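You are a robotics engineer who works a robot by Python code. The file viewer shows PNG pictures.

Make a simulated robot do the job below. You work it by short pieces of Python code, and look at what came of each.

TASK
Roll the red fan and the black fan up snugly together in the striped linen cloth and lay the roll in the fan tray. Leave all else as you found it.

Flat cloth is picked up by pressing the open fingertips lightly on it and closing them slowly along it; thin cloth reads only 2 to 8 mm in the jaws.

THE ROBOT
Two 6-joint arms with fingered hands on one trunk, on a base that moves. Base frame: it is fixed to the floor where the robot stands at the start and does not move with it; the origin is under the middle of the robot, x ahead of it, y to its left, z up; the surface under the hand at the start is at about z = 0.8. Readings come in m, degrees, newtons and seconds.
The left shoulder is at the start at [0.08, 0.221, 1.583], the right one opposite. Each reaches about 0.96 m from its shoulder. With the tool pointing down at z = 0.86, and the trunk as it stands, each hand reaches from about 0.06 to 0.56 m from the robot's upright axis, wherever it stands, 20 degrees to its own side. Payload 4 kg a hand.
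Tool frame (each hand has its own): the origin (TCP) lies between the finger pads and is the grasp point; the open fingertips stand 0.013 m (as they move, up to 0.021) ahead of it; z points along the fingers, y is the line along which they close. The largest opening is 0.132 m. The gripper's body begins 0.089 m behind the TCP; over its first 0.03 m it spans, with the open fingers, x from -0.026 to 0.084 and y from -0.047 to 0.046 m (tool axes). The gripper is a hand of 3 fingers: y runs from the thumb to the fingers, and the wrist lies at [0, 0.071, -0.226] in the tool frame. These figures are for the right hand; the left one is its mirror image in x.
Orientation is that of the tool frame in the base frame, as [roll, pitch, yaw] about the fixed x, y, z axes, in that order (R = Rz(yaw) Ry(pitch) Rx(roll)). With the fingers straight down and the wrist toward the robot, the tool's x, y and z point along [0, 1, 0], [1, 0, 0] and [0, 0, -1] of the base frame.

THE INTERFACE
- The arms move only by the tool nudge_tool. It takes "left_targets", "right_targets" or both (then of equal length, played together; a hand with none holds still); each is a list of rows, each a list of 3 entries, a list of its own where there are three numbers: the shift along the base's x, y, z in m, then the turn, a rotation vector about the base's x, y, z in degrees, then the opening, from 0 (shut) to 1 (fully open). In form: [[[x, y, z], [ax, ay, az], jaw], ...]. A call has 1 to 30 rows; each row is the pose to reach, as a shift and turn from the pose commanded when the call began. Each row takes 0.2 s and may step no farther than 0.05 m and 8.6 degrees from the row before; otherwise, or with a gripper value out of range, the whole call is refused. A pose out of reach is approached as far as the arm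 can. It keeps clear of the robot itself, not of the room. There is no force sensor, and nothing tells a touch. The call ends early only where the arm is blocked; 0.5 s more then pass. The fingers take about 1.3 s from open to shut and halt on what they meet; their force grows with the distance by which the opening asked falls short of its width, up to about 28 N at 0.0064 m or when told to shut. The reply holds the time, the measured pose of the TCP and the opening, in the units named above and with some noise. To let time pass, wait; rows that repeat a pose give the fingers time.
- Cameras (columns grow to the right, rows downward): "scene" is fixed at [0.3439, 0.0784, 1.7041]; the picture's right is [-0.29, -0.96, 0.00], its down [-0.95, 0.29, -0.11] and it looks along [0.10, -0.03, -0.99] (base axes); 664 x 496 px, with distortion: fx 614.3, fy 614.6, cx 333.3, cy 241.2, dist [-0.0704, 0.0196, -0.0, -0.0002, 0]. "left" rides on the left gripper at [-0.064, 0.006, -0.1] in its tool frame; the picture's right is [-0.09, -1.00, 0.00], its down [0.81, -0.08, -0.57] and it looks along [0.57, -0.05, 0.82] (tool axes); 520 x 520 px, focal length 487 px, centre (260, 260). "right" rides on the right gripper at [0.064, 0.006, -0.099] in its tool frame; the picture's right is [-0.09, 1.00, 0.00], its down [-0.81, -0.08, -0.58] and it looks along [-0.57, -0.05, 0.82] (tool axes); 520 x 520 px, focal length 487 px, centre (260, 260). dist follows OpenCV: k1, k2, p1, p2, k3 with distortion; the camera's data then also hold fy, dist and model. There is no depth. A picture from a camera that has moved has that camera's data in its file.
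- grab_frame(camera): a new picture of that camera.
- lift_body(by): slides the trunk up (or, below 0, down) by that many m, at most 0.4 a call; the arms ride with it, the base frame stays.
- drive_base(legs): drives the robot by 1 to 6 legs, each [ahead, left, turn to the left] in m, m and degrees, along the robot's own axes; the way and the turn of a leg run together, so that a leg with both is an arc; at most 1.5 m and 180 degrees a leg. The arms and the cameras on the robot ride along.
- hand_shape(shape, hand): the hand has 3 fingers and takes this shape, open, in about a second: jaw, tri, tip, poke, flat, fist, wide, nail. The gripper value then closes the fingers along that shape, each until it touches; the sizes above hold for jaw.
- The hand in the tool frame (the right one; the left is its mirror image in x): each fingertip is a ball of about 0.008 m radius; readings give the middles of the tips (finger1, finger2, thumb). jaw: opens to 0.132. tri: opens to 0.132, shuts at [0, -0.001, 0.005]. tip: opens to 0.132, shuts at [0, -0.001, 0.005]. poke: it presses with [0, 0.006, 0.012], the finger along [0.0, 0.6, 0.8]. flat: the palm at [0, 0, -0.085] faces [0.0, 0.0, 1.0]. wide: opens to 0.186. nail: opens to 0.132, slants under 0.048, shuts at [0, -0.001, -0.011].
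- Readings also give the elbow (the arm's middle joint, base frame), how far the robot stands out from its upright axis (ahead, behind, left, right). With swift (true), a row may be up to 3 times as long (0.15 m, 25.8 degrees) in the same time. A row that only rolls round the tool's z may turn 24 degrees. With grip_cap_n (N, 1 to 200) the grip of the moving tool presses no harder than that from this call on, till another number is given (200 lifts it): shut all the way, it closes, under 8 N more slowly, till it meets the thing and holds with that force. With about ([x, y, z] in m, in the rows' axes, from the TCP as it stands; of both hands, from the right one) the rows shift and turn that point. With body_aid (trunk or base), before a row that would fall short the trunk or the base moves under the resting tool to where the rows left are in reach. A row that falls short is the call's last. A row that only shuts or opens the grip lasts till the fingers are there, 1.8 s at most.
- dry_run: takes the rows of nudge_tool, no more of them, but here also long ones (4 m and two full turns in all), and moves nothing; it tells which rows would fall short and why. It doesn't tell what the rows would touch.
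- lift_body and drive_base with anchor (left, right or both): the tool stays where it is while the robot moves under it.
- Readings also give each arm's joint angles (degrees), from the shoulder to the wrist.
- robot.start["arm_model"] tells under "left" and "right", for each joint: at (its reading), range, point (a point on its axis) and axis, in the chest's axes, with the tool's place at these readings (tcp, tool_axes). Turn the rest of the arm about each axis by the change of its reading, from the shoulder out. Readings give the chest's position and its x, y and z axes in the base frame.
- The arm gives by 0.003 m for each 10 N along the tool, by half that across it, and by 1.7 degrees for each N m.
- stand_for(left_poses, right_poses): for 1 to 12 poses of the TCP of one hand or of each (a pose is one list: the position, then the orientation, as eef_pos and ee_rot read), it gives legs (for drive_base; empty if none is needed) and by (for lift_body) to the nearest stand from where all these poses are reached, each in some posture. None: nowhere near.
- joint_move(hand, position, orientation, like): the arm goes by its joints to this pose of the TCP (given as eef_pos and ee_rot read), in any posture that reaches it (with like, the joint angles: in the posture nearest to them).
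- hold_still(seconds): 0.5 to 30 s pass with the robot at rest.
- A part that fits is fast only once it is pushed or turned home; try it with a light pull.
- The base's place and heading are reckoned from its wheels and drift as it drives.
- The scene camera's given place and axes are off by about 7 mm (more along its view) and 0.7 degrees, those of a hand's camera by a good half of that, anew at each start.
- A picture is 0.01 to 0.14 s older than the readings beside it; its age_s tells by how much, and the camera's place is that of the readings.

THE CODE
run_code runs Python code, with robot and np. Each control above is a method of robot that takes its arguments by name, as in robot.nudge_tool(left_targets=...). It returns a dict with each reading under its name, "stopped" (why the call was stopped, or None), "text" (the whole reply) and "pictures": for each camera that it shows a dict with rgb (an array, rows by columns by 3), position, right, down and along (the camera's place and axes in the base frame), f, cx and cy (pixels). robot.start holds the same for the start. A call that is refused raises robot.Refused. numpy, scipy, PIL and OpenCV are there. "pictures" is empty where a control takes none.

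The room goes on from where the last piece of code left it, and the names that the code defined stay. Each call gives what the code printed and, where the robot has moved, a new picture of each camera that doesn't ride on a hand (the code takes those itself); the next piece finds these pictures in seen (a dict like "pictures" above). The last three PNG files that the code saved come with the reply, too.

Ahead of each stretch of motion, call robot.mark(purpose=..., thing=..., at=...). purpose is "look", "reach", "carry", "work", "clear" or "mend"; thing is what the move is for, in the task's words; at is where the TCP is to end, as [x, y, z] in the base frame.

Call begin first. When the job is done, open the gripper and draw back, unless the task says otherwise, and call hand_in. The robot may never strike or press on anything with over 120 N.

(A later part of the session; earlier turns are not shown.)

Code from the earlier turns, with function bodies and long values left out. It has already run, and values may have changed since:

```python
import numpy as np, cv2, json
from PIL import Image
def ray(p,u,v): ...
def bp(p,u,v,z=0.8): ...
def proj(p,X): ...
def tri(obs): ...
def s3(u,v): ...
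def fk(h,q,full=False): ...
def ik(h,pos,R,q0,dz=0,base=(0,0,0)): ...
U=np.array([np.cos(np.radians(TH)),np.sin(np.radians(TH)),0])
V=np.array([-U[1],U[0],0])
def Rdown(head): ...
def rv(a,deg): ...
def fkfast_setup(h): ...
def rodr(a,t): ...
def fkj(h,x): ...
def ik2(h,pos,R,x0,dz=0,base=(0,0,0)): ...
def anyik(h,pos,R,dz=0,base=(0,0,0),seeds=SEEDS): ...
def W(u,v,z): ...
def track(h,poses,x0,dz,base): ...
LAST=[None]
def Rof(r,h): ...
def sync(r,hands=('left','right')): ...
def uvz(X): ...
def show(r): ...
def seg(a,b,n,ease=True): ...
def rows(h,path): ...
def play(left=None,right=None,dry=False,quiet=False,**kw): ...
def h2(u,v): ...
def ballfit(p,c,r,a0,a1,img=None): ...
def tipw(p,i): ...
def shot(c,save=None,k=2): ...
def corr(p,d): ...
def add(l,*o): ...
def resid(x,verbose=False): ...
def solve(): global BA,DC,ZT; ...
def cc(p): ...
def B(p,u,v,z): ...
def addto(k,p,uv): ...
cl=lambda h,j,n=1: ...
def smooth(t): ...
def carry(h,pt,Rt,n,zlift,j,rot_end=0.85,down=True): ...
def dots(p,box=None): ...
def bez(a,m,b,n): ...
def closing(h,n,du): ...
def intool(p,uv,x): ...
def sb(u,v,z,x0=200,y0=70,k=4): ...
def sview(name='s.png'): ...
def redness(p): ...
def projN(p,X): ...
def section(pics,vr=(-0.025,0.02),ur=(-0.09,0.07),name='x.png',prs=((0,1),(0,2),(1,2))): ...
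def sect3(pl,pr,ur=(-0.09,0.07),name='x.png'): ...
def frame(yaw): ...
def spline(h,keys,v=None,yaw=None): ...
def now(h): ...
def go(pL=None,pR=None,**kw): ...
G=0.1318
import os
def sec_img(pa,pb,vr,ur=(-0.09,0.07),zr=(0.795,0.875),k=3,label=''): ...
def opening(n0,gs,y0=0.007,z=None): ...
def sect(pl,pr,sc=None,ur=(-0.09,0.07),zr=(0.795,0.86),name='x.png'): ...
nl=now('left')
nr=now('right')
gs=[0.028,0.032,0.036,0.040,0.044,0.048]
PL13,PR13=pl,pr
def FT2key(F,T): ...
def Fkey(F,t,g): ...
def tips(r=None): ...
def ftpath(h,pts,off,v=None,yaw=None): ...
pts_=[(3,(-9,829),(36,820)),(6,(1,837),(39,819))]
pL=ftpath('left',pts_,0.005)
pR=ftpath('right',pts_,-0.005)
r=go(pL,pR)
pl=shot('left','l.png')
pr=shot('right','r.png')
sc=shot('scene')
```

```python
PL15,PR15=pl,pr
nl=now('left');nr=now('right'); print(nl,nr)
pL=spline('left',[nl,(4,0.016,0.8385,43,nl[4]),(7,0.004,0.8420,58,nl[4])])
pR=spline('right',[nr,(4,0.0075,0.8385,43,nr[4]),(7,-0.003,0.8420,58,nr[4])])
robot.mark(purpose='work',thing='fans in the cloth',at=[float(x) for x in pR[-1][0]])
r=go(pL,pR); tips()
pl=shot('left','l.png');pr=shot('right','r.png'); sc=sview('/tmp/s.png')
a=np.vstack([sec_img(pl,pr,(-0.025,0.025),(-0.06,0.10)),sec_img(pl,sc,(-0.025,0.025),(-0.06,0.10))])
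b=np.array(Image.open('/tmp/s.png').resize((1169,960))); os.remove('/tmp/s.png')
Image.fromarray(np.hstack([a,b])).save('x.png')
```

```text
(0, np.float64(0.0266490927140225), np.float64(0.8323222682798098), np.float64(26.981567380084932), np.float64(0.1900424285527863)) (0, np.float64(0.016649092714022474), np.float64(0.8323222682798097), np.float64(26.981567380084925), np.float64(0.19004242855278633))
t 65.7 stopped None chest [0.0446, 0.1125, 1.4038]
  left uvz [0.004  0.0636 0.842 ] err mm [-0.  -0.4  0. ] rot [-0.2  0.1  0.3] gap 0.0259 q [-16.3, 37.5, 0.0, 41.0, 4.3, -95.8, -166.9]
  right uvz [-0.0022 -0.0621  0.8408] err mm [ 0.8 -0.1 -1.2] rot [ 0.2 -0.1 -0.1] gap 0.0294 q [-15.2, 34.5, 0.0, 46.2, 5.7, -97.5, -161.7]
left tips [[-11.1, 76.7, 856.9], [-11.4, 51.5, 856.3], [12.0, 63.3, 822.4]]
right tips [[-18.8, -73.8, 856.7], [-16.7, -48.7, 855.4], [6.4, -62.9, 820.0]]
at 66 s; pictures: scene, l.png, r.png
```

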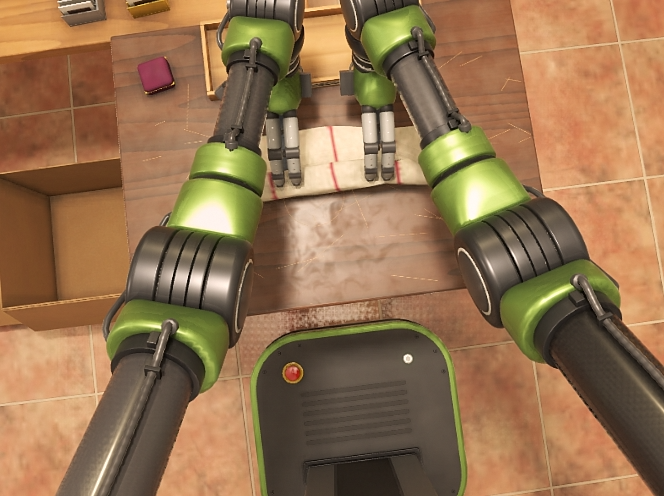

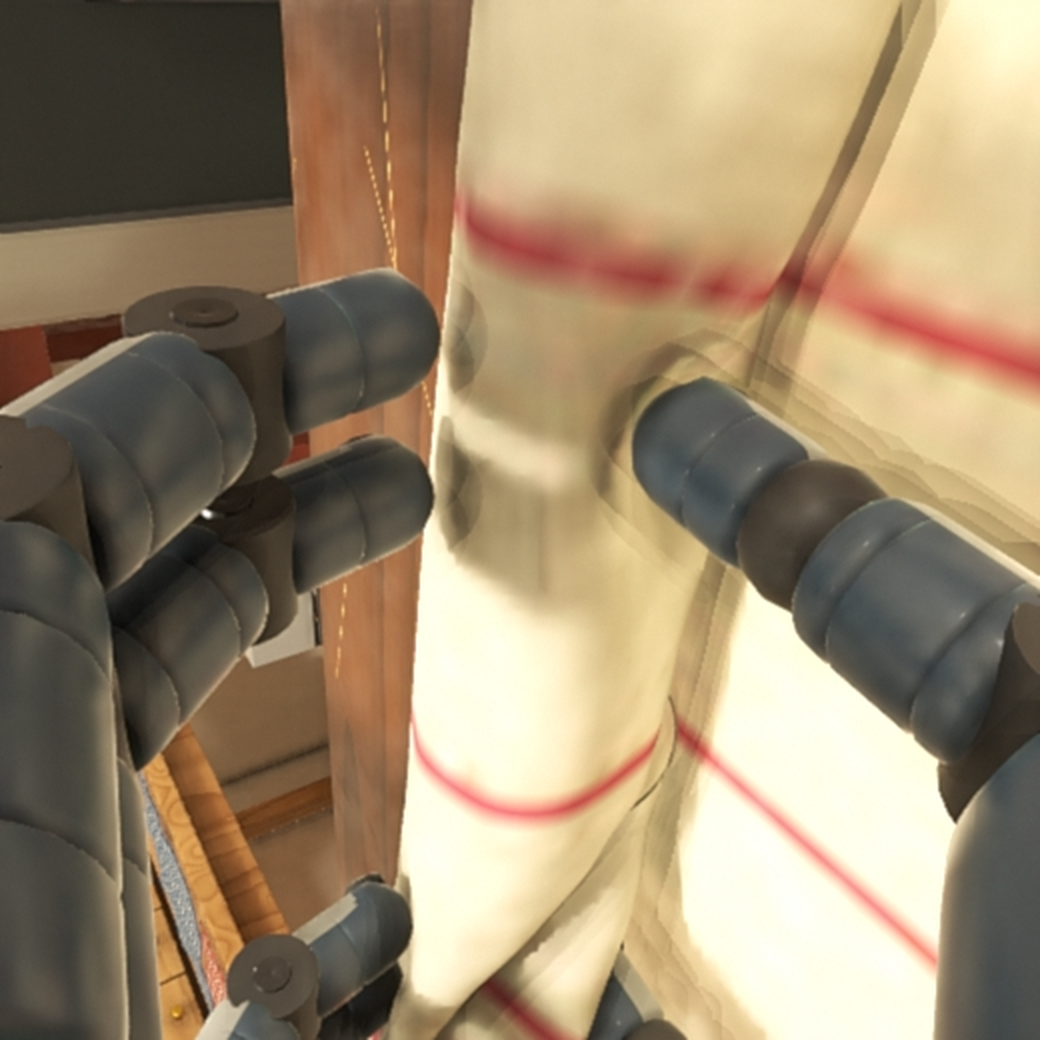

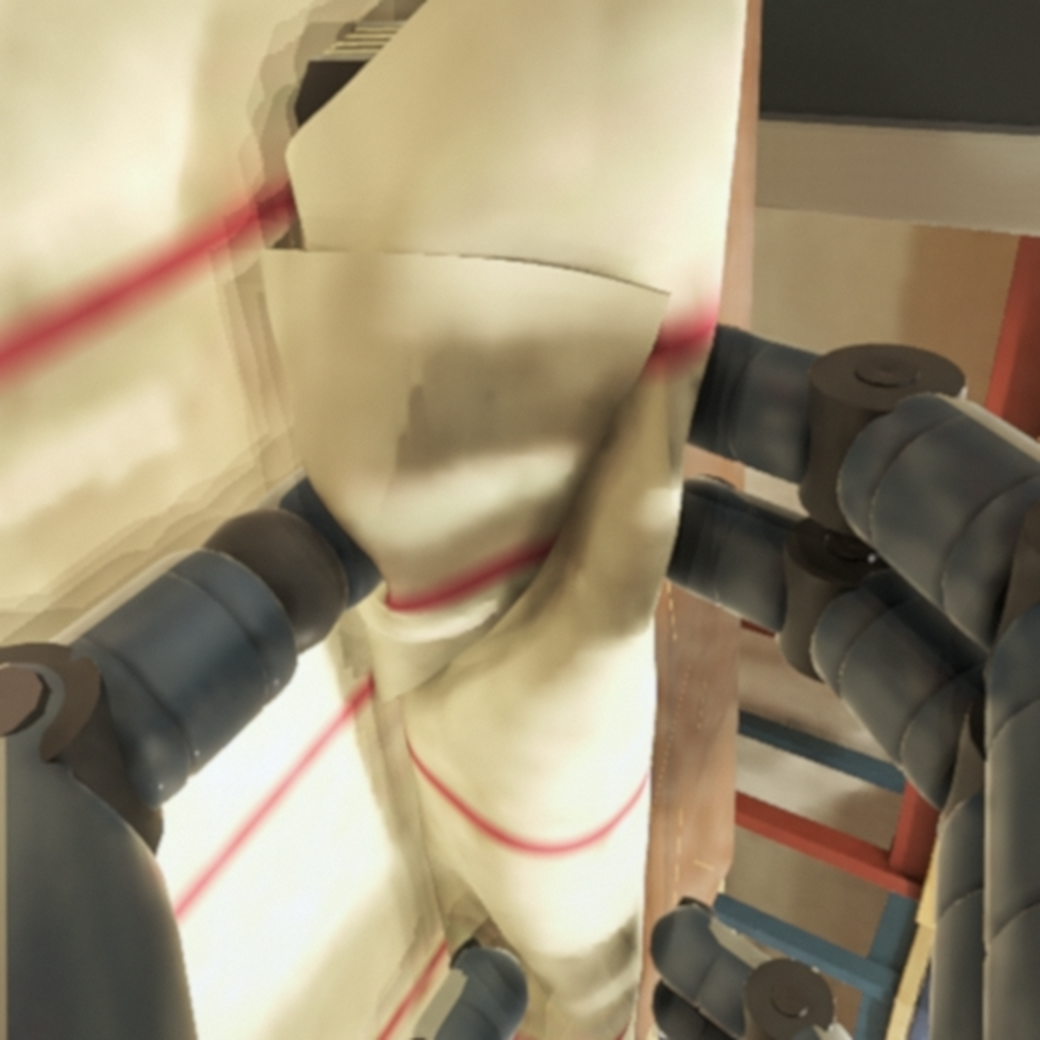

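View /workdir/runs/start0/x.png

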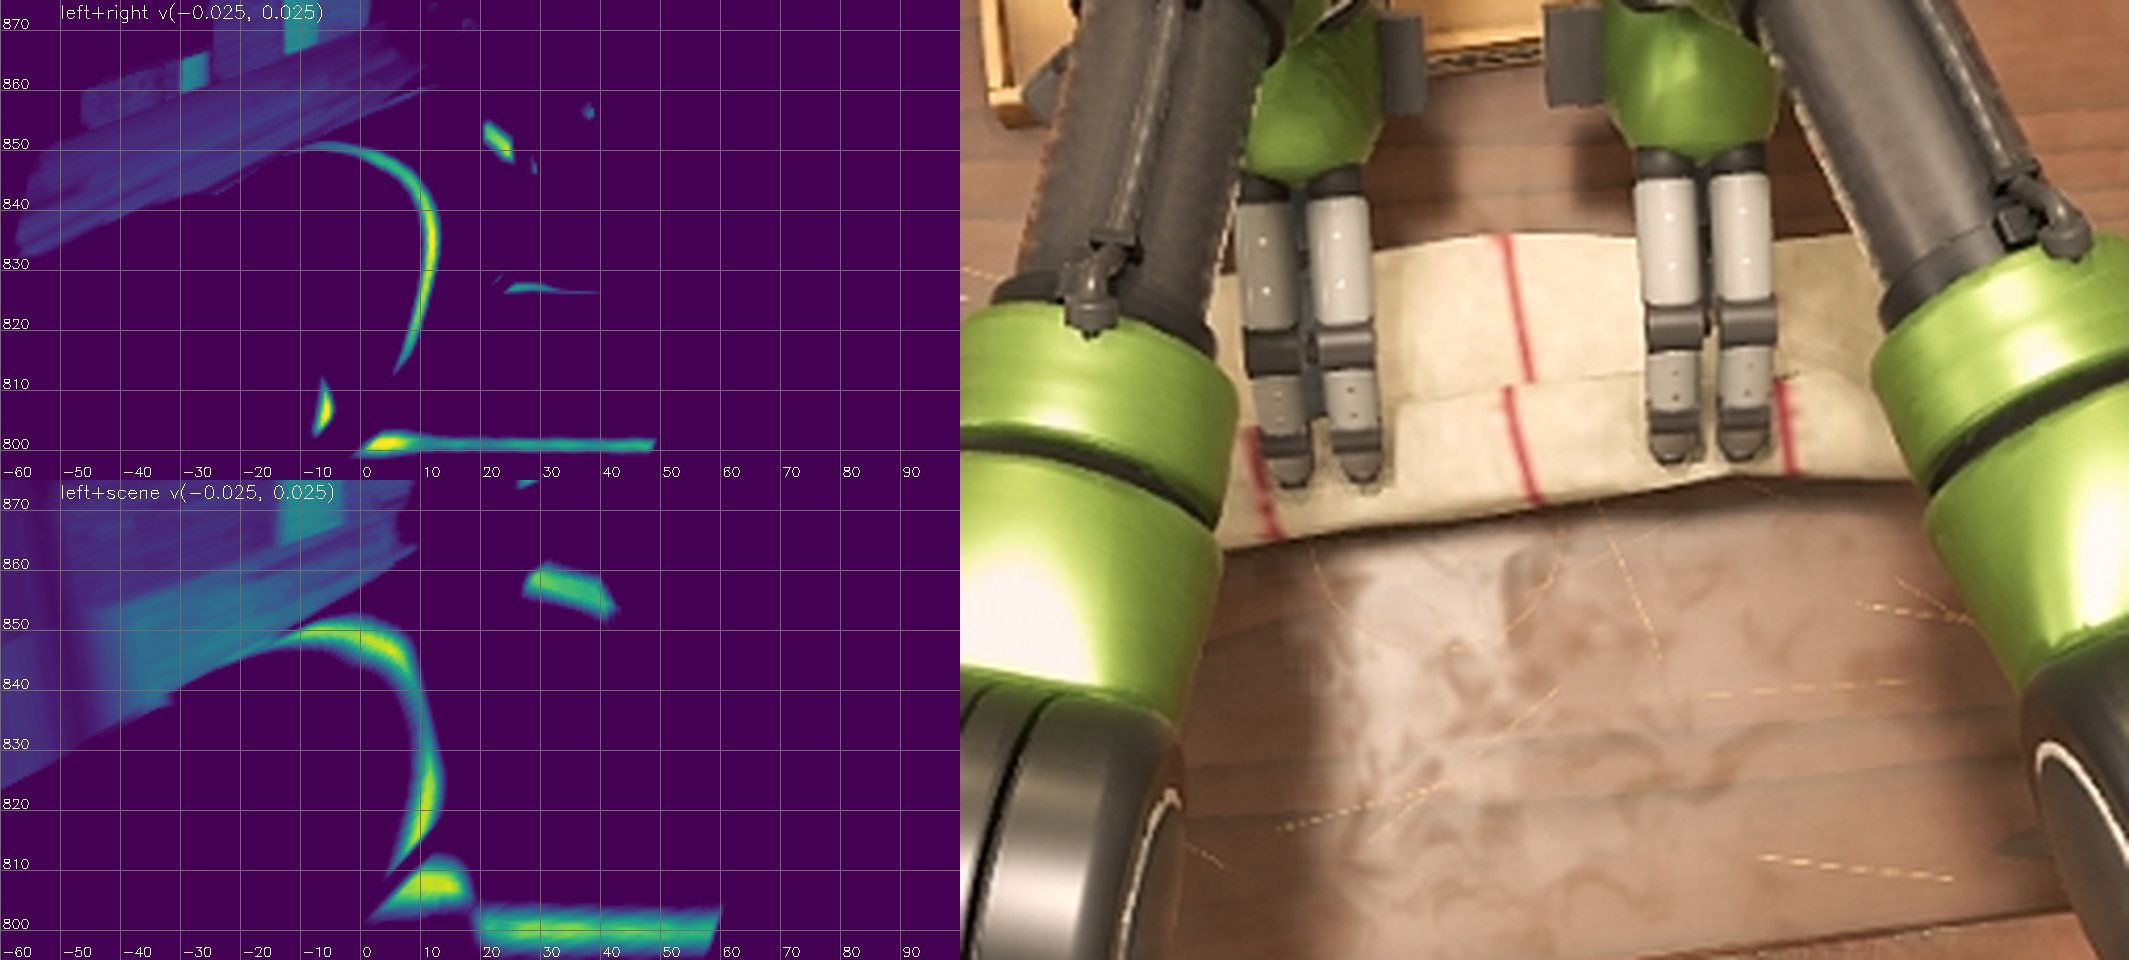

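```python
PL16,PR16,S16=pl,pr,sc
def atv(p,d,v):
    o,dd=ray(cc(p),*h2(*d)); o2=uvz(o); d2=np.array([dd@U,dd@V,dd[2]]); return np.round(1000*(o2+d2*(v-o2[1])/d2[1]),1)
def atz(p,d,z): return np.round(1000*uvz(B(p,*d,z)),1)
for d in [(310,62),(365,62),(296,105),(330,48),(360,25),(415,18)]: print(d,atv(PR16,d,-0.100),atv(PR16,d,-0.104))
for d in [(288,150),(425,0),(262,250),(668,293)]: print('cloth',d,atz(PR16,d,0.812),atz(PR16,d,0.83))
print('near',[np.round(1000*sb((x-960)/1.044,y/1.044,0.825)) for x,y in [(1228,550),(1280,540),(1410,525),(1540,507),(1730,477),(1793,475),(1900,478)]])
print('far',[np.round(1000*sb((x-960)/1.044,y/1.044,0.84)) for x,y in [(1400,398),(1510,386),(1630,372),(1785,378)]])
print('far edge',[np.round(1000*sb((x-960)/1.044,y/1.044,0.802)) for x,y in [(1385,250),(1500,235),(1800,238)]])
ims=[sec_img(pl,sc,(0.07,0.115),(-0.06,0.10)),sec_img(pr,sc,(-0.115,-0.06),(-0.06,0.10))]
Image.fromarray(np.vstack(ims)).save('x.png')
Image.fromarray(PR16['rgb']).crop((100,0,260,140)).resize((960,840),Image.LANCZOS).save('c.png')
```

```text
(310, 62) [ -52.  -100.   770.1] [ -37.3 -104.   784.4]
(365, 62) [ -53.  -100.   781.6] [ -38.2 -104.   794.7]
(296, 105) [ -29.5 -100.   787.2] [ -17.3 -104.   799.7]
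(330, 48) [ -61.1 -100.   766.8] [ -45.4 -104.   781.5]
(360, 25) [ -77.9 -100.   760.1] [ -60.4 -104.   775.6]
(415, 18) [ -83.7 -100.   769.3] [ -65.5 -104.   783.8]
cloth (288, 150) [  -2.2 -103.7  812. ] [  14.7 -110.3  830. ]
cloth (425, 0) [ -32.7 -113.4  812. ] [  -9.5 -118.1  830. ]
cloth (262, 250) [  5.8 -94.6 812. ] [  21.1 -103.1  830. ]
cloth (668, 293) [-104.3  -39.3  812. ] [-66.6 -59.1 830. ]
near [array([-32., 102., 825.]), array([-31.,  84., 825.]), array([-31.,  39., 825.]), array([-30.,  -5., 825.]), array([-27., -71., 825.]), array([-29., -92., 825.]), array([ -34., -129.,  825.])]
far [array([ 10.,  37., 840.]), array([  9.,   0., 840.]), array([ 10., -41., 840.]), array([  1., -92., 840.])]
far edge [array([ 73.,  38., 802.]), array([ 73.,  -3., 802.]), array([  60., -109.,  802.])]
at 66 s; pictures: x.png, c.png
```

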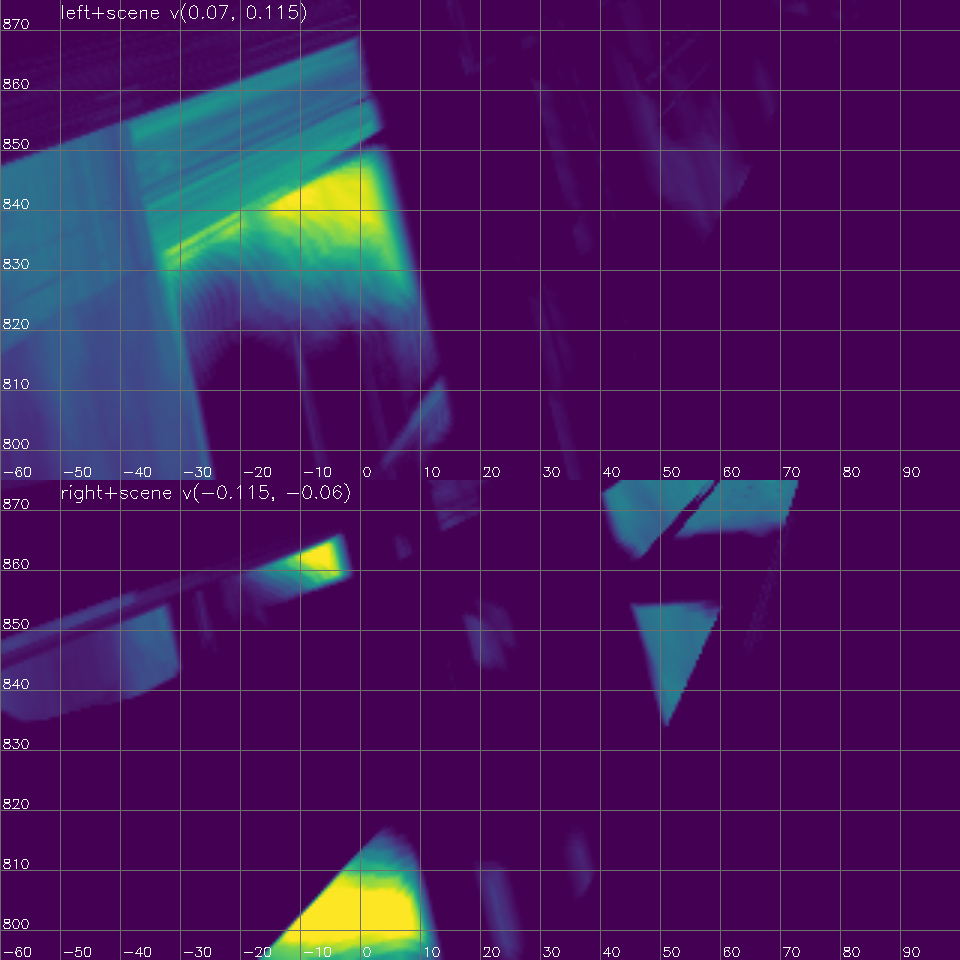

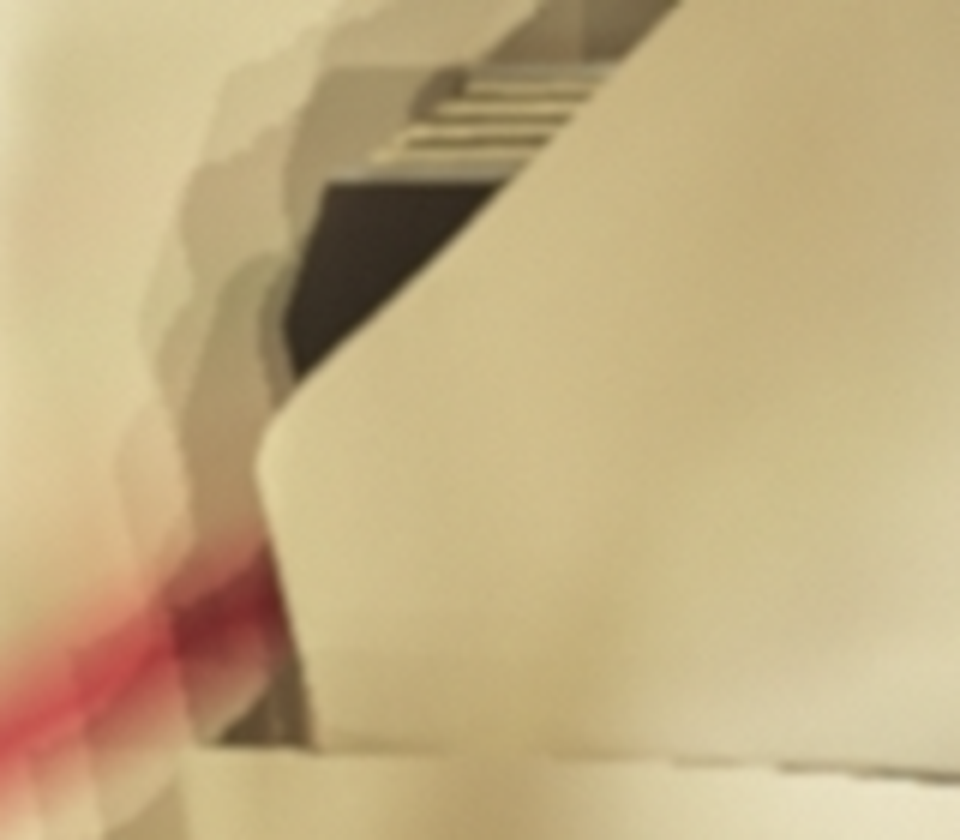

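```python
print([atv(PL16,d,0.090) for d in [(462,205),(480,235),(530,258),(620,278),(700,290),(770,290)]])
pL=ftpath('left',[(3,(-22,864),(26,818)),(7,(-42,853),(33,821)),(11,(-49,832),(31,834)),(14,(-47,819),(27,846))],0.0)
robot.mark(purpose='reach',thing='fans in the cloth',at=[float(x) for x in pL[-1][0]])
r=go(pL,None); tips()
pl=shot('left','l.png');pr=shot('right','r.png'); sc=shot('scene')
Image.fromarray(np.vstack([sec_img(pl,pr,(-0.025,0.025),(-0.06,0.10)),sec_img(pl,sc,(-0.025,0.025),(-0.06,0.10))])).save('x.png')
```

```text
[array([-10.6,  90. , 843.8]), array([  0.1,  90. , 847.5]), array([  8.7,  90. , 846.3]), array([ 17.3,  90. , 840.9]), array([ 23.2,  90. , 835.3]), array([ 26. ,  90. , 828.3])]
t 69.2 stopped None chest [0.0429, 0.1113, 1.4047]
  left uvz [-0.0105  0.0646  0.8367] err mm [1.5 0.6 0. ] rot [-0.2 -0.   0.2] gap 0.0621 q [-30.5, -13.5, 0.0, 109.5, -34.0, -45.1, -139.4]
  right uvz [-0.0025 -0.0619  0.8407] err mm [ 0.5  0.1 -1.3] rot [ 0.1 -0.2 -0. ] gap 0.0288 q [-15.2, 34.8, 0.0, 45.5, 5.7, -97.1, -161.8]
left tips [[-45.2, 77.7, 818.0], [-45.9, 54.3, 819.2], [29.0, 62.9, 846.2]]
right tips [[-19.0, -73.6, 856.5], [-17.0, -48.6, 855.3], [5.9, -62.4, 819.1]]
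at 69 s; pictures: scene, l.png, r.png, x.png
```

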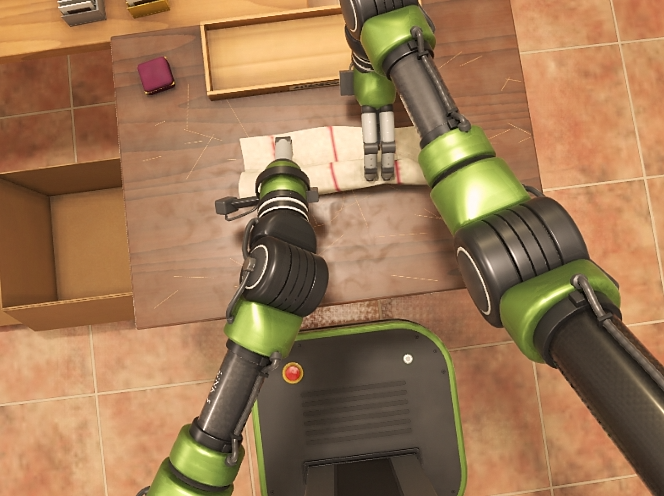

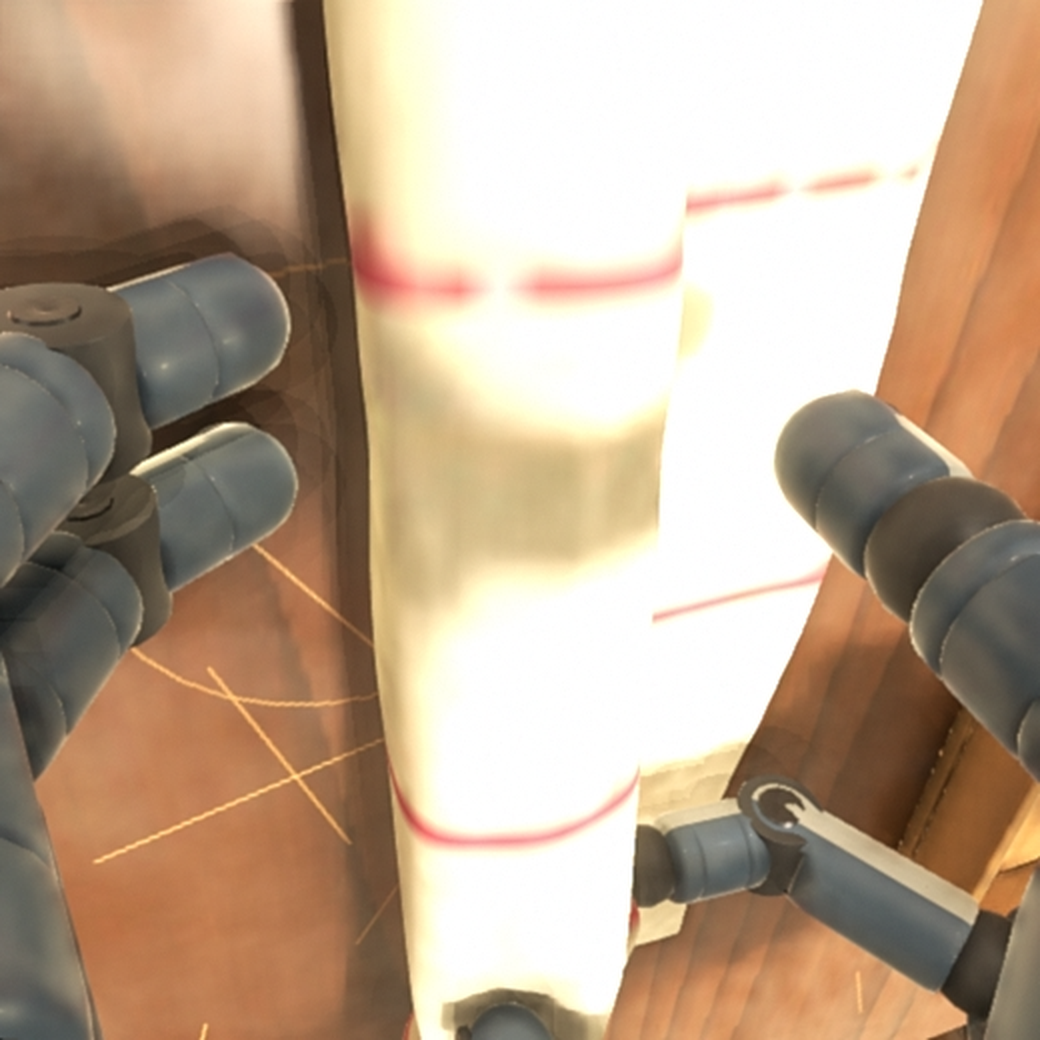

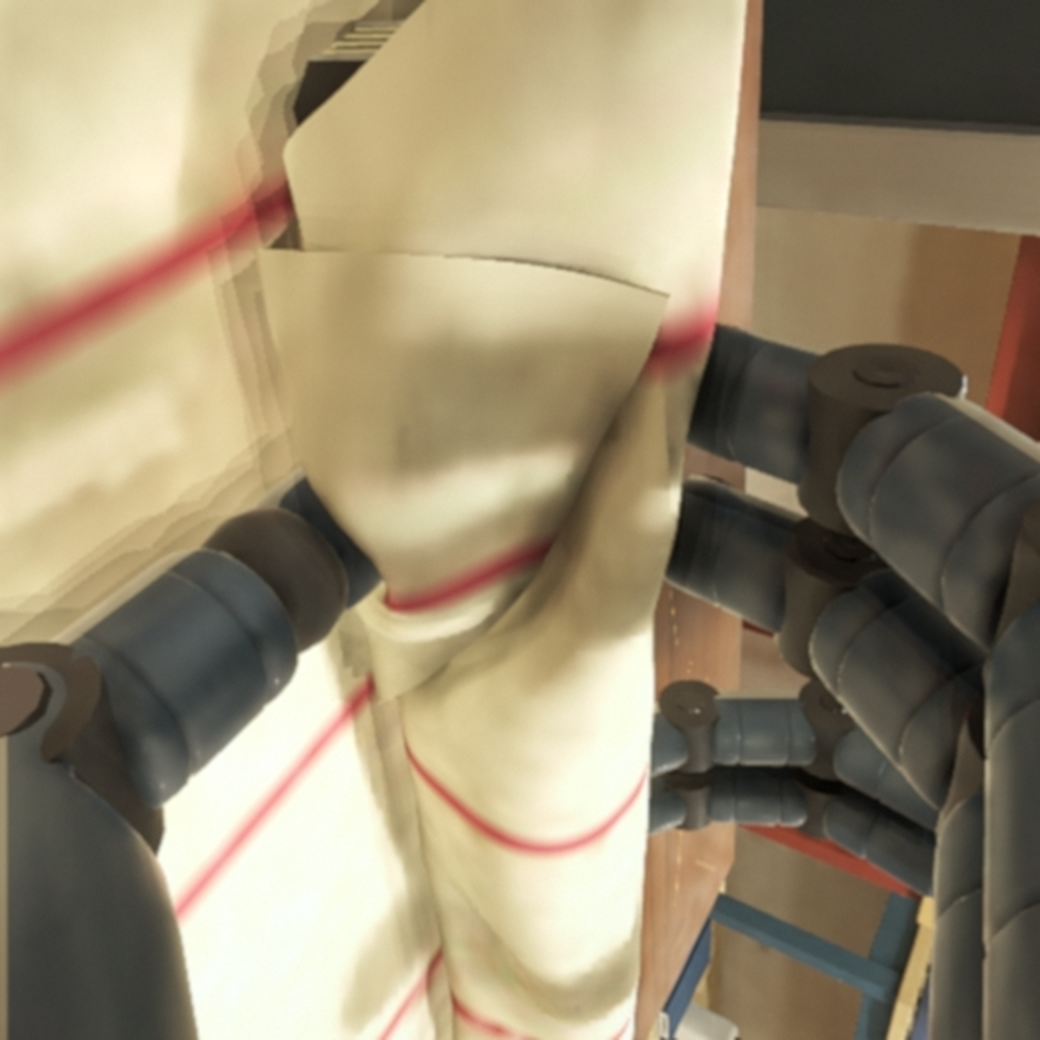

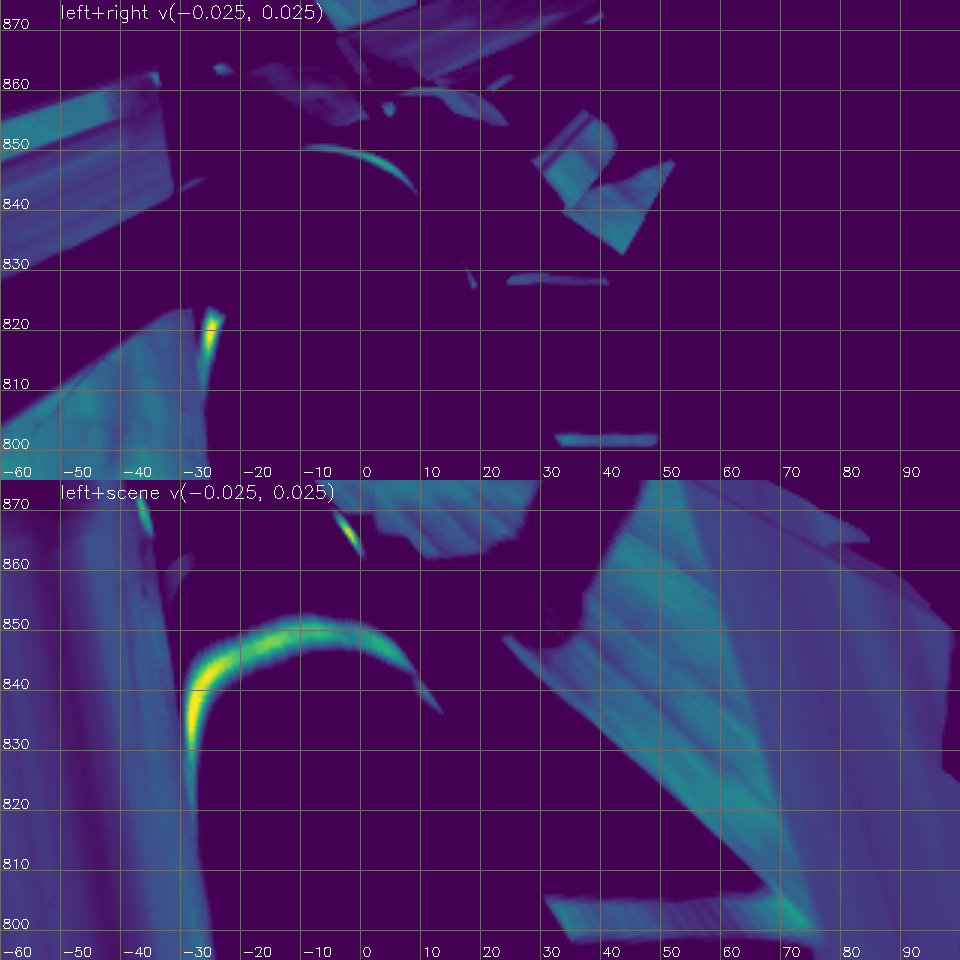

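```python
PL17,PR17,S17=pl,pr,sc
for v in (0.084,0.087,0.090):
    print(v,[atv(PL17,d,v)[[0,2]].tolist() for d in [(357,240),(362,268),(385,283),(440,290),(520,287),(600,283),(660,272),(682,258)]])
print('mid',[atv(PL17,d,v)[[0,2]].tolist() for d,v in [((392,775),-0.005),((405,815),-0.005),((430,836),-0.004),((480,842),-0.003),((560,832),-0.001),((610,808),0.0),((638,775),0.001)]])
print('left stripe far side from R',[atv(PR17,d,0.092)[[0,2]].tolist() for d in [(455,1000),(470,1022),(500,1037),(622,1036)]], 'flat',atz(PR17,(430,970),0.802))
def sview2(name,sc,box=(220,100,460,220),k=6):
    Image.fromarray(sc['rgb']).crop(box).resize(((box[2]-box[0])*k,(box[3]-box[1])*k),Image.LANCZOS).save(name)
sview2('s.png',sc)
a=pl['rgb'].astype(float); g=np.clip((a[:,:,2]-150)/105,0,1)**1.5*255
Image.fromarray(g.astype(np.uint8)).resize((1040,1040),Image.LANCZOS).save('c.png')
```

```text
0.084 [[-27.6, 815.1], [-28.7, 823.8], [-27.0, 828.5], [-21.4, 831.7], [-12.3, 832.9], [-2.7, 833.8], [5.7, 832.4], [10.3, 829.0]]
0.087 [[-28.9, 822.7], [-30.0, 830.8], [-28.4, 835.2], [-23.2, 838.2], [-14.7, 839.3], [-5.7, 840.2], [2.1, 838.9], [6.5, 835.7]]
0.09 [[-30.3, 830.3], [-31.3, 837.8], [-29.8, 841.9], [-25.0, 844.7], [-17.0, 845.7], [-8.7, 846.6], [-1.4, 845.3], [2.7, 842.4]]
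mid [[-28.5, 826.8], [-28.3, 835.3], [-25.6, 841.0], [-18.6, 845.0], [-6.5, 848.2], [2.5, 847.0], [9.1, 843.1]]
left stripe far side from R [[7.4, 805.6], [9.9, 811.6], [9.3, 819.6], [-4.3, 843.9]] flat [  8.8  78.9 802. ]
at 69 s; pictures: s.png, c.png
```

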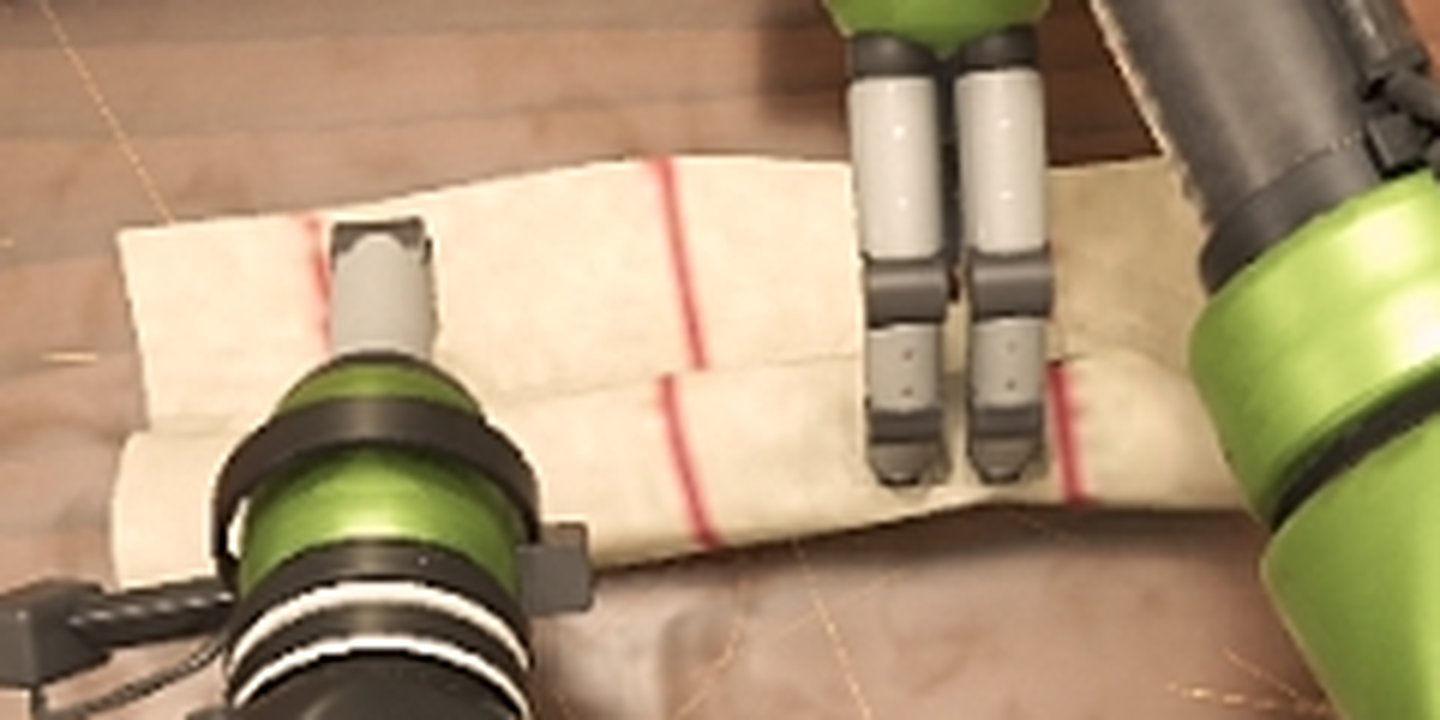

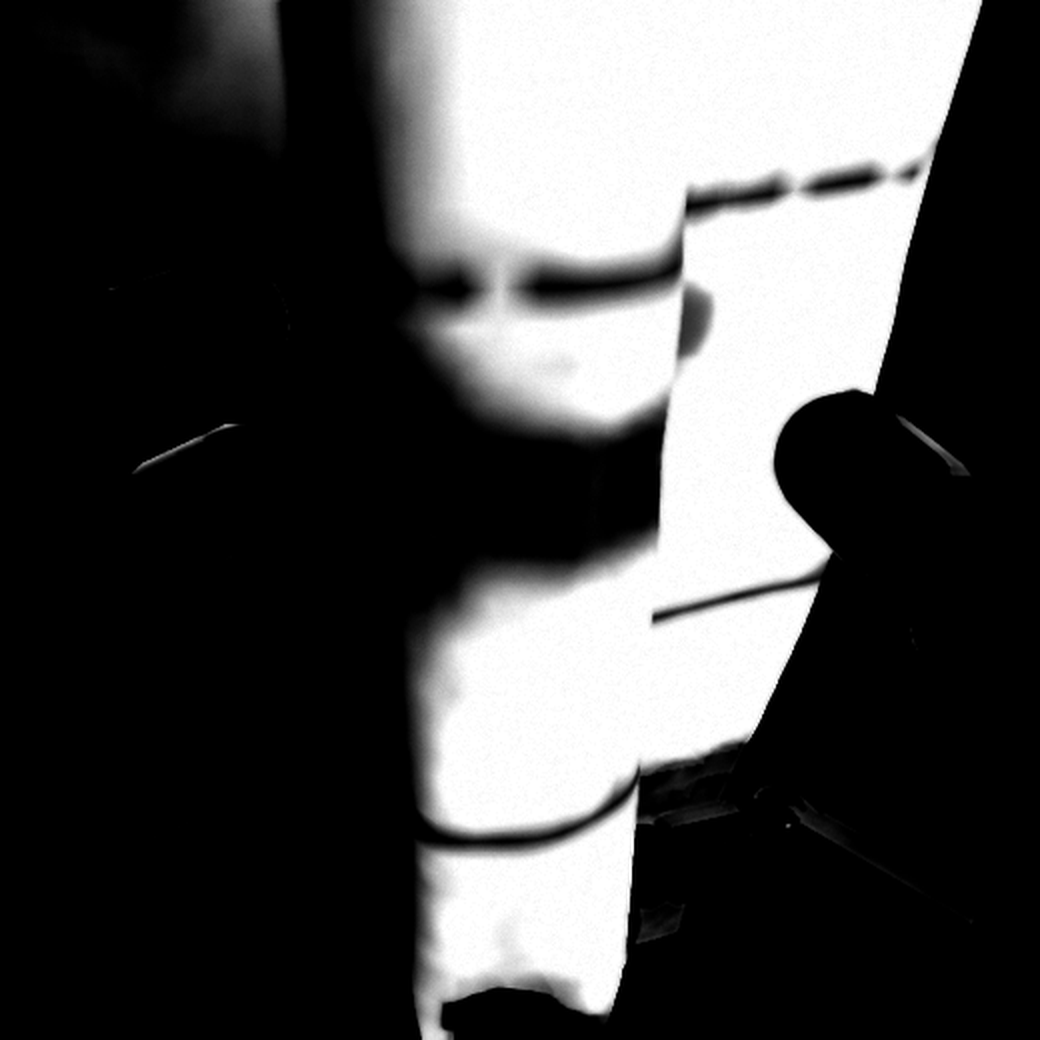

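```python
def ckey(c,t,g):
    t_=np.radians(t); return (c[0]*1e-3+0.0046*np.sin(t_),c[1]*1e-3+0.0046*np.cos(t_),t,g*1e-3/G)
pL=spline('left',[now('left'),(3,*ckey((-13,832.5),-27,44)),(7,*ckey((-14,832.5),-27,17)),(8,*ckey((-14,832.5),-27,17))])
robot.mark(purpose='reach',thing='fans in the cloth',at=[float(x) for x in pL[-1][0]])
r=go(pL,None,grip_cap_n=9); tips()
pl=shot('left','l.png');pr=shot('right','r.png'); sc=shot('scene')
Image.fromarray(np.vstack([sec_img(pr,sc,(-0.025,0.025),(-0.06,0.10)),sec_img(pl,sc,(-0.025,0.025),(-0.06,0.10))])).save('x.png')
```

```text
t 71.8 stopped None chest [0.043, 0.1112, 1.4047]
  left uvz [-0.0156  0.0651  0.8375] err mm [0.5 1.1 0.9] rot [-0.2  0.  -0.2] gap 0.023 q [-33.2, -17.2, 0.0, 109.0, -47.8, -38.1, -126.2]
  right uvz [-0.0023 -0.0622  0.8407] err mm [ 0.7 -0.2 -1.3] rot [ 0.1 -0.2 -0. ] gap 0.0272 q [-15.2, 34.7, 0.0, 45.6, 5.7, -97.1, -161.8]
left tips [[-31.0, 77.5, 824.1], [-31.1, 54.4, 824.5], [3.5, 63.5, 843.2]]
right tips [[-18.3, -73.0, 856.1], [-16.8, -48.8, 855.3], [6.0, -62.7, 819.1]]
at 73 s; pictures: scene, l.png, r.png, x.png
```

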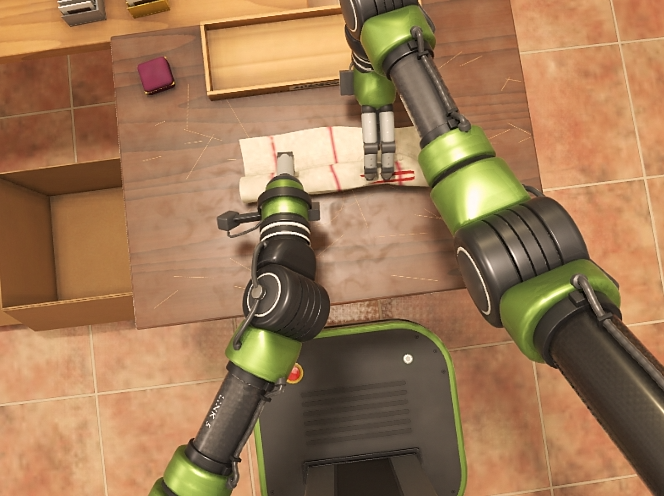

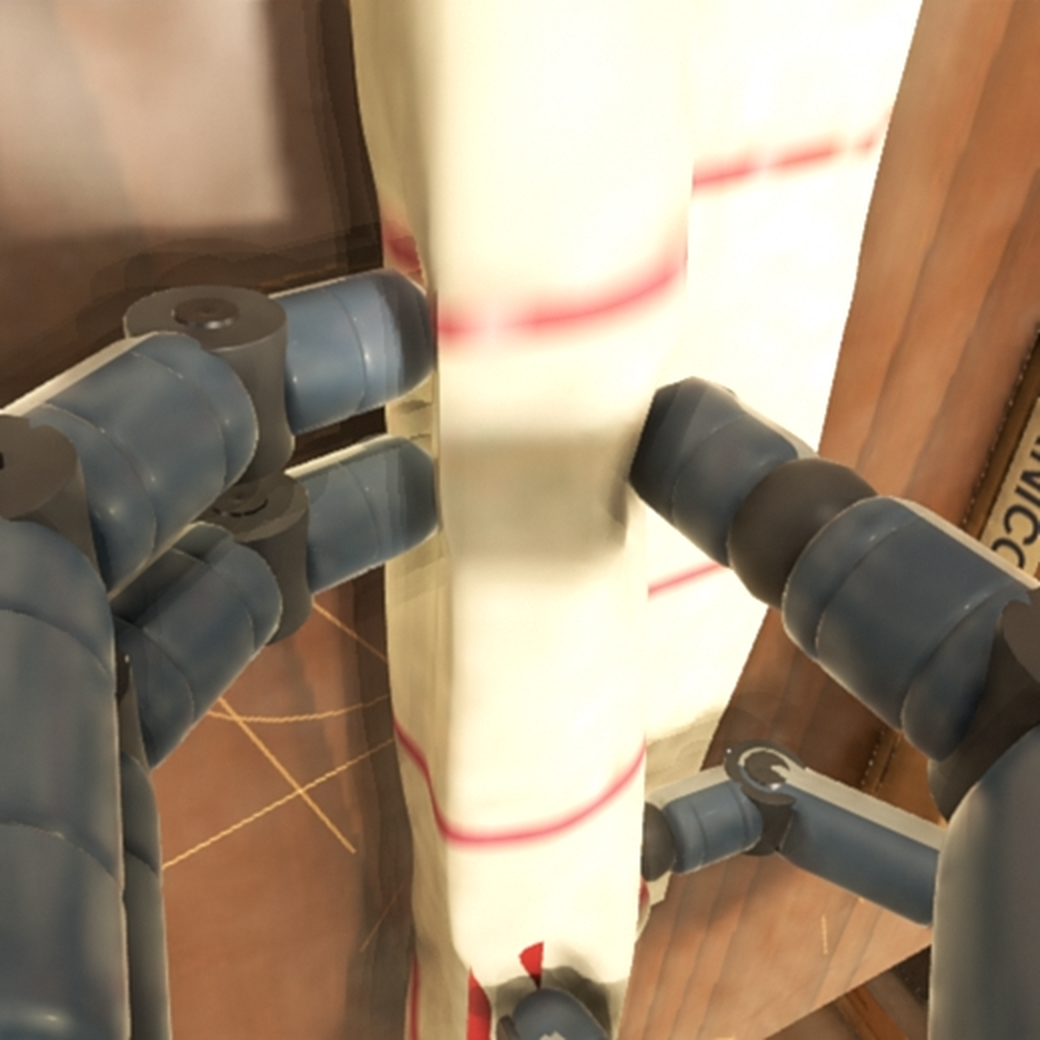

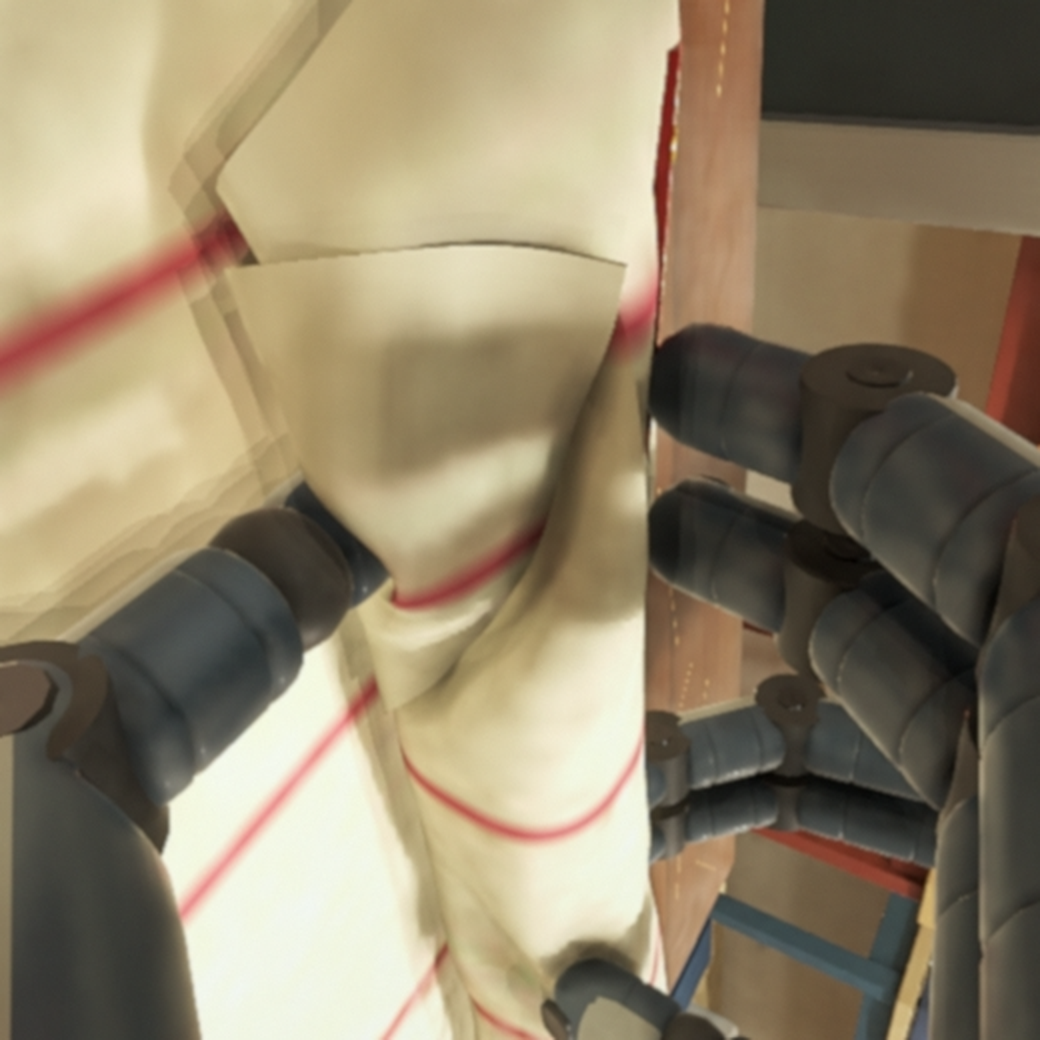

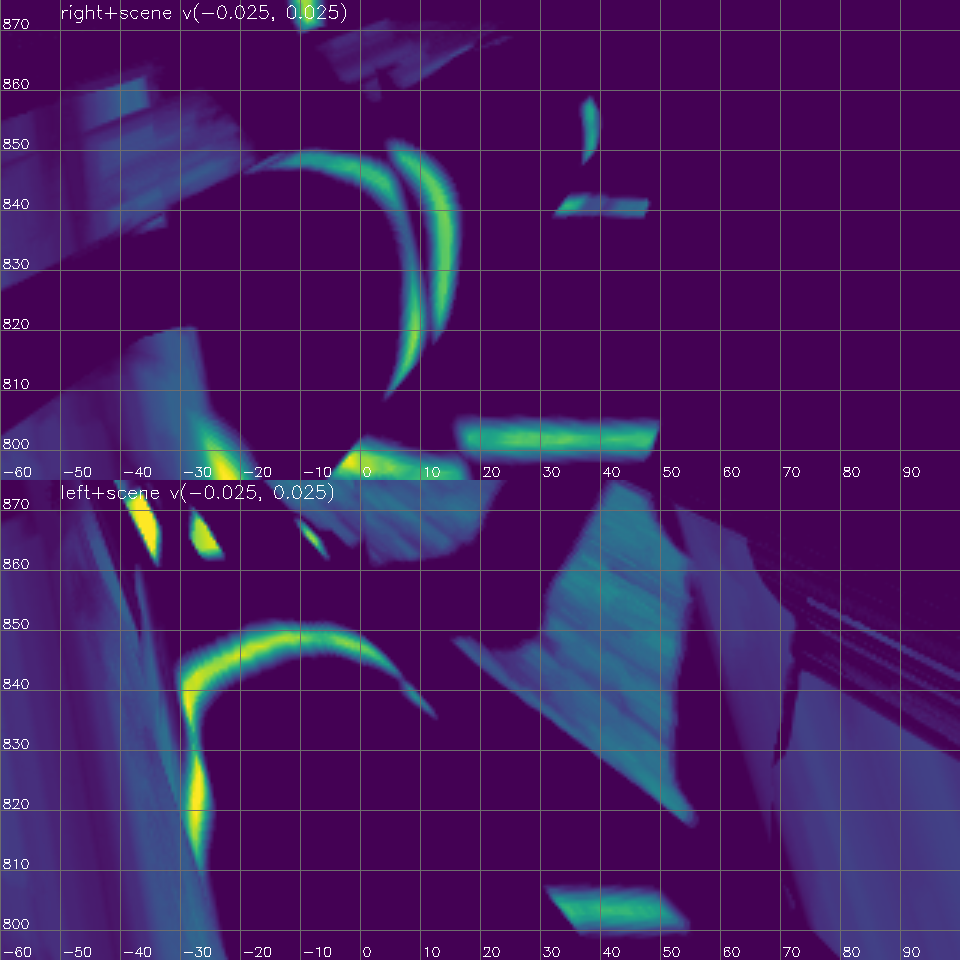

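```python
PL18,PR18,S18=pl,pr,sc
sview2('s.png',sc,(330,120,460,220),10)
Image.fromarray(pl['rgb']).crop((180,420,340,520)).resize((1120,700),Image.LANCZOS).save('c.png')
Image.fromarray(pr['rgb']).crop((260,0,420,220)).resize((640,880),Image.LANCZOS).save('d.png')
```

```text
at 73 s; pictures: s.png, c.png, d.png
```

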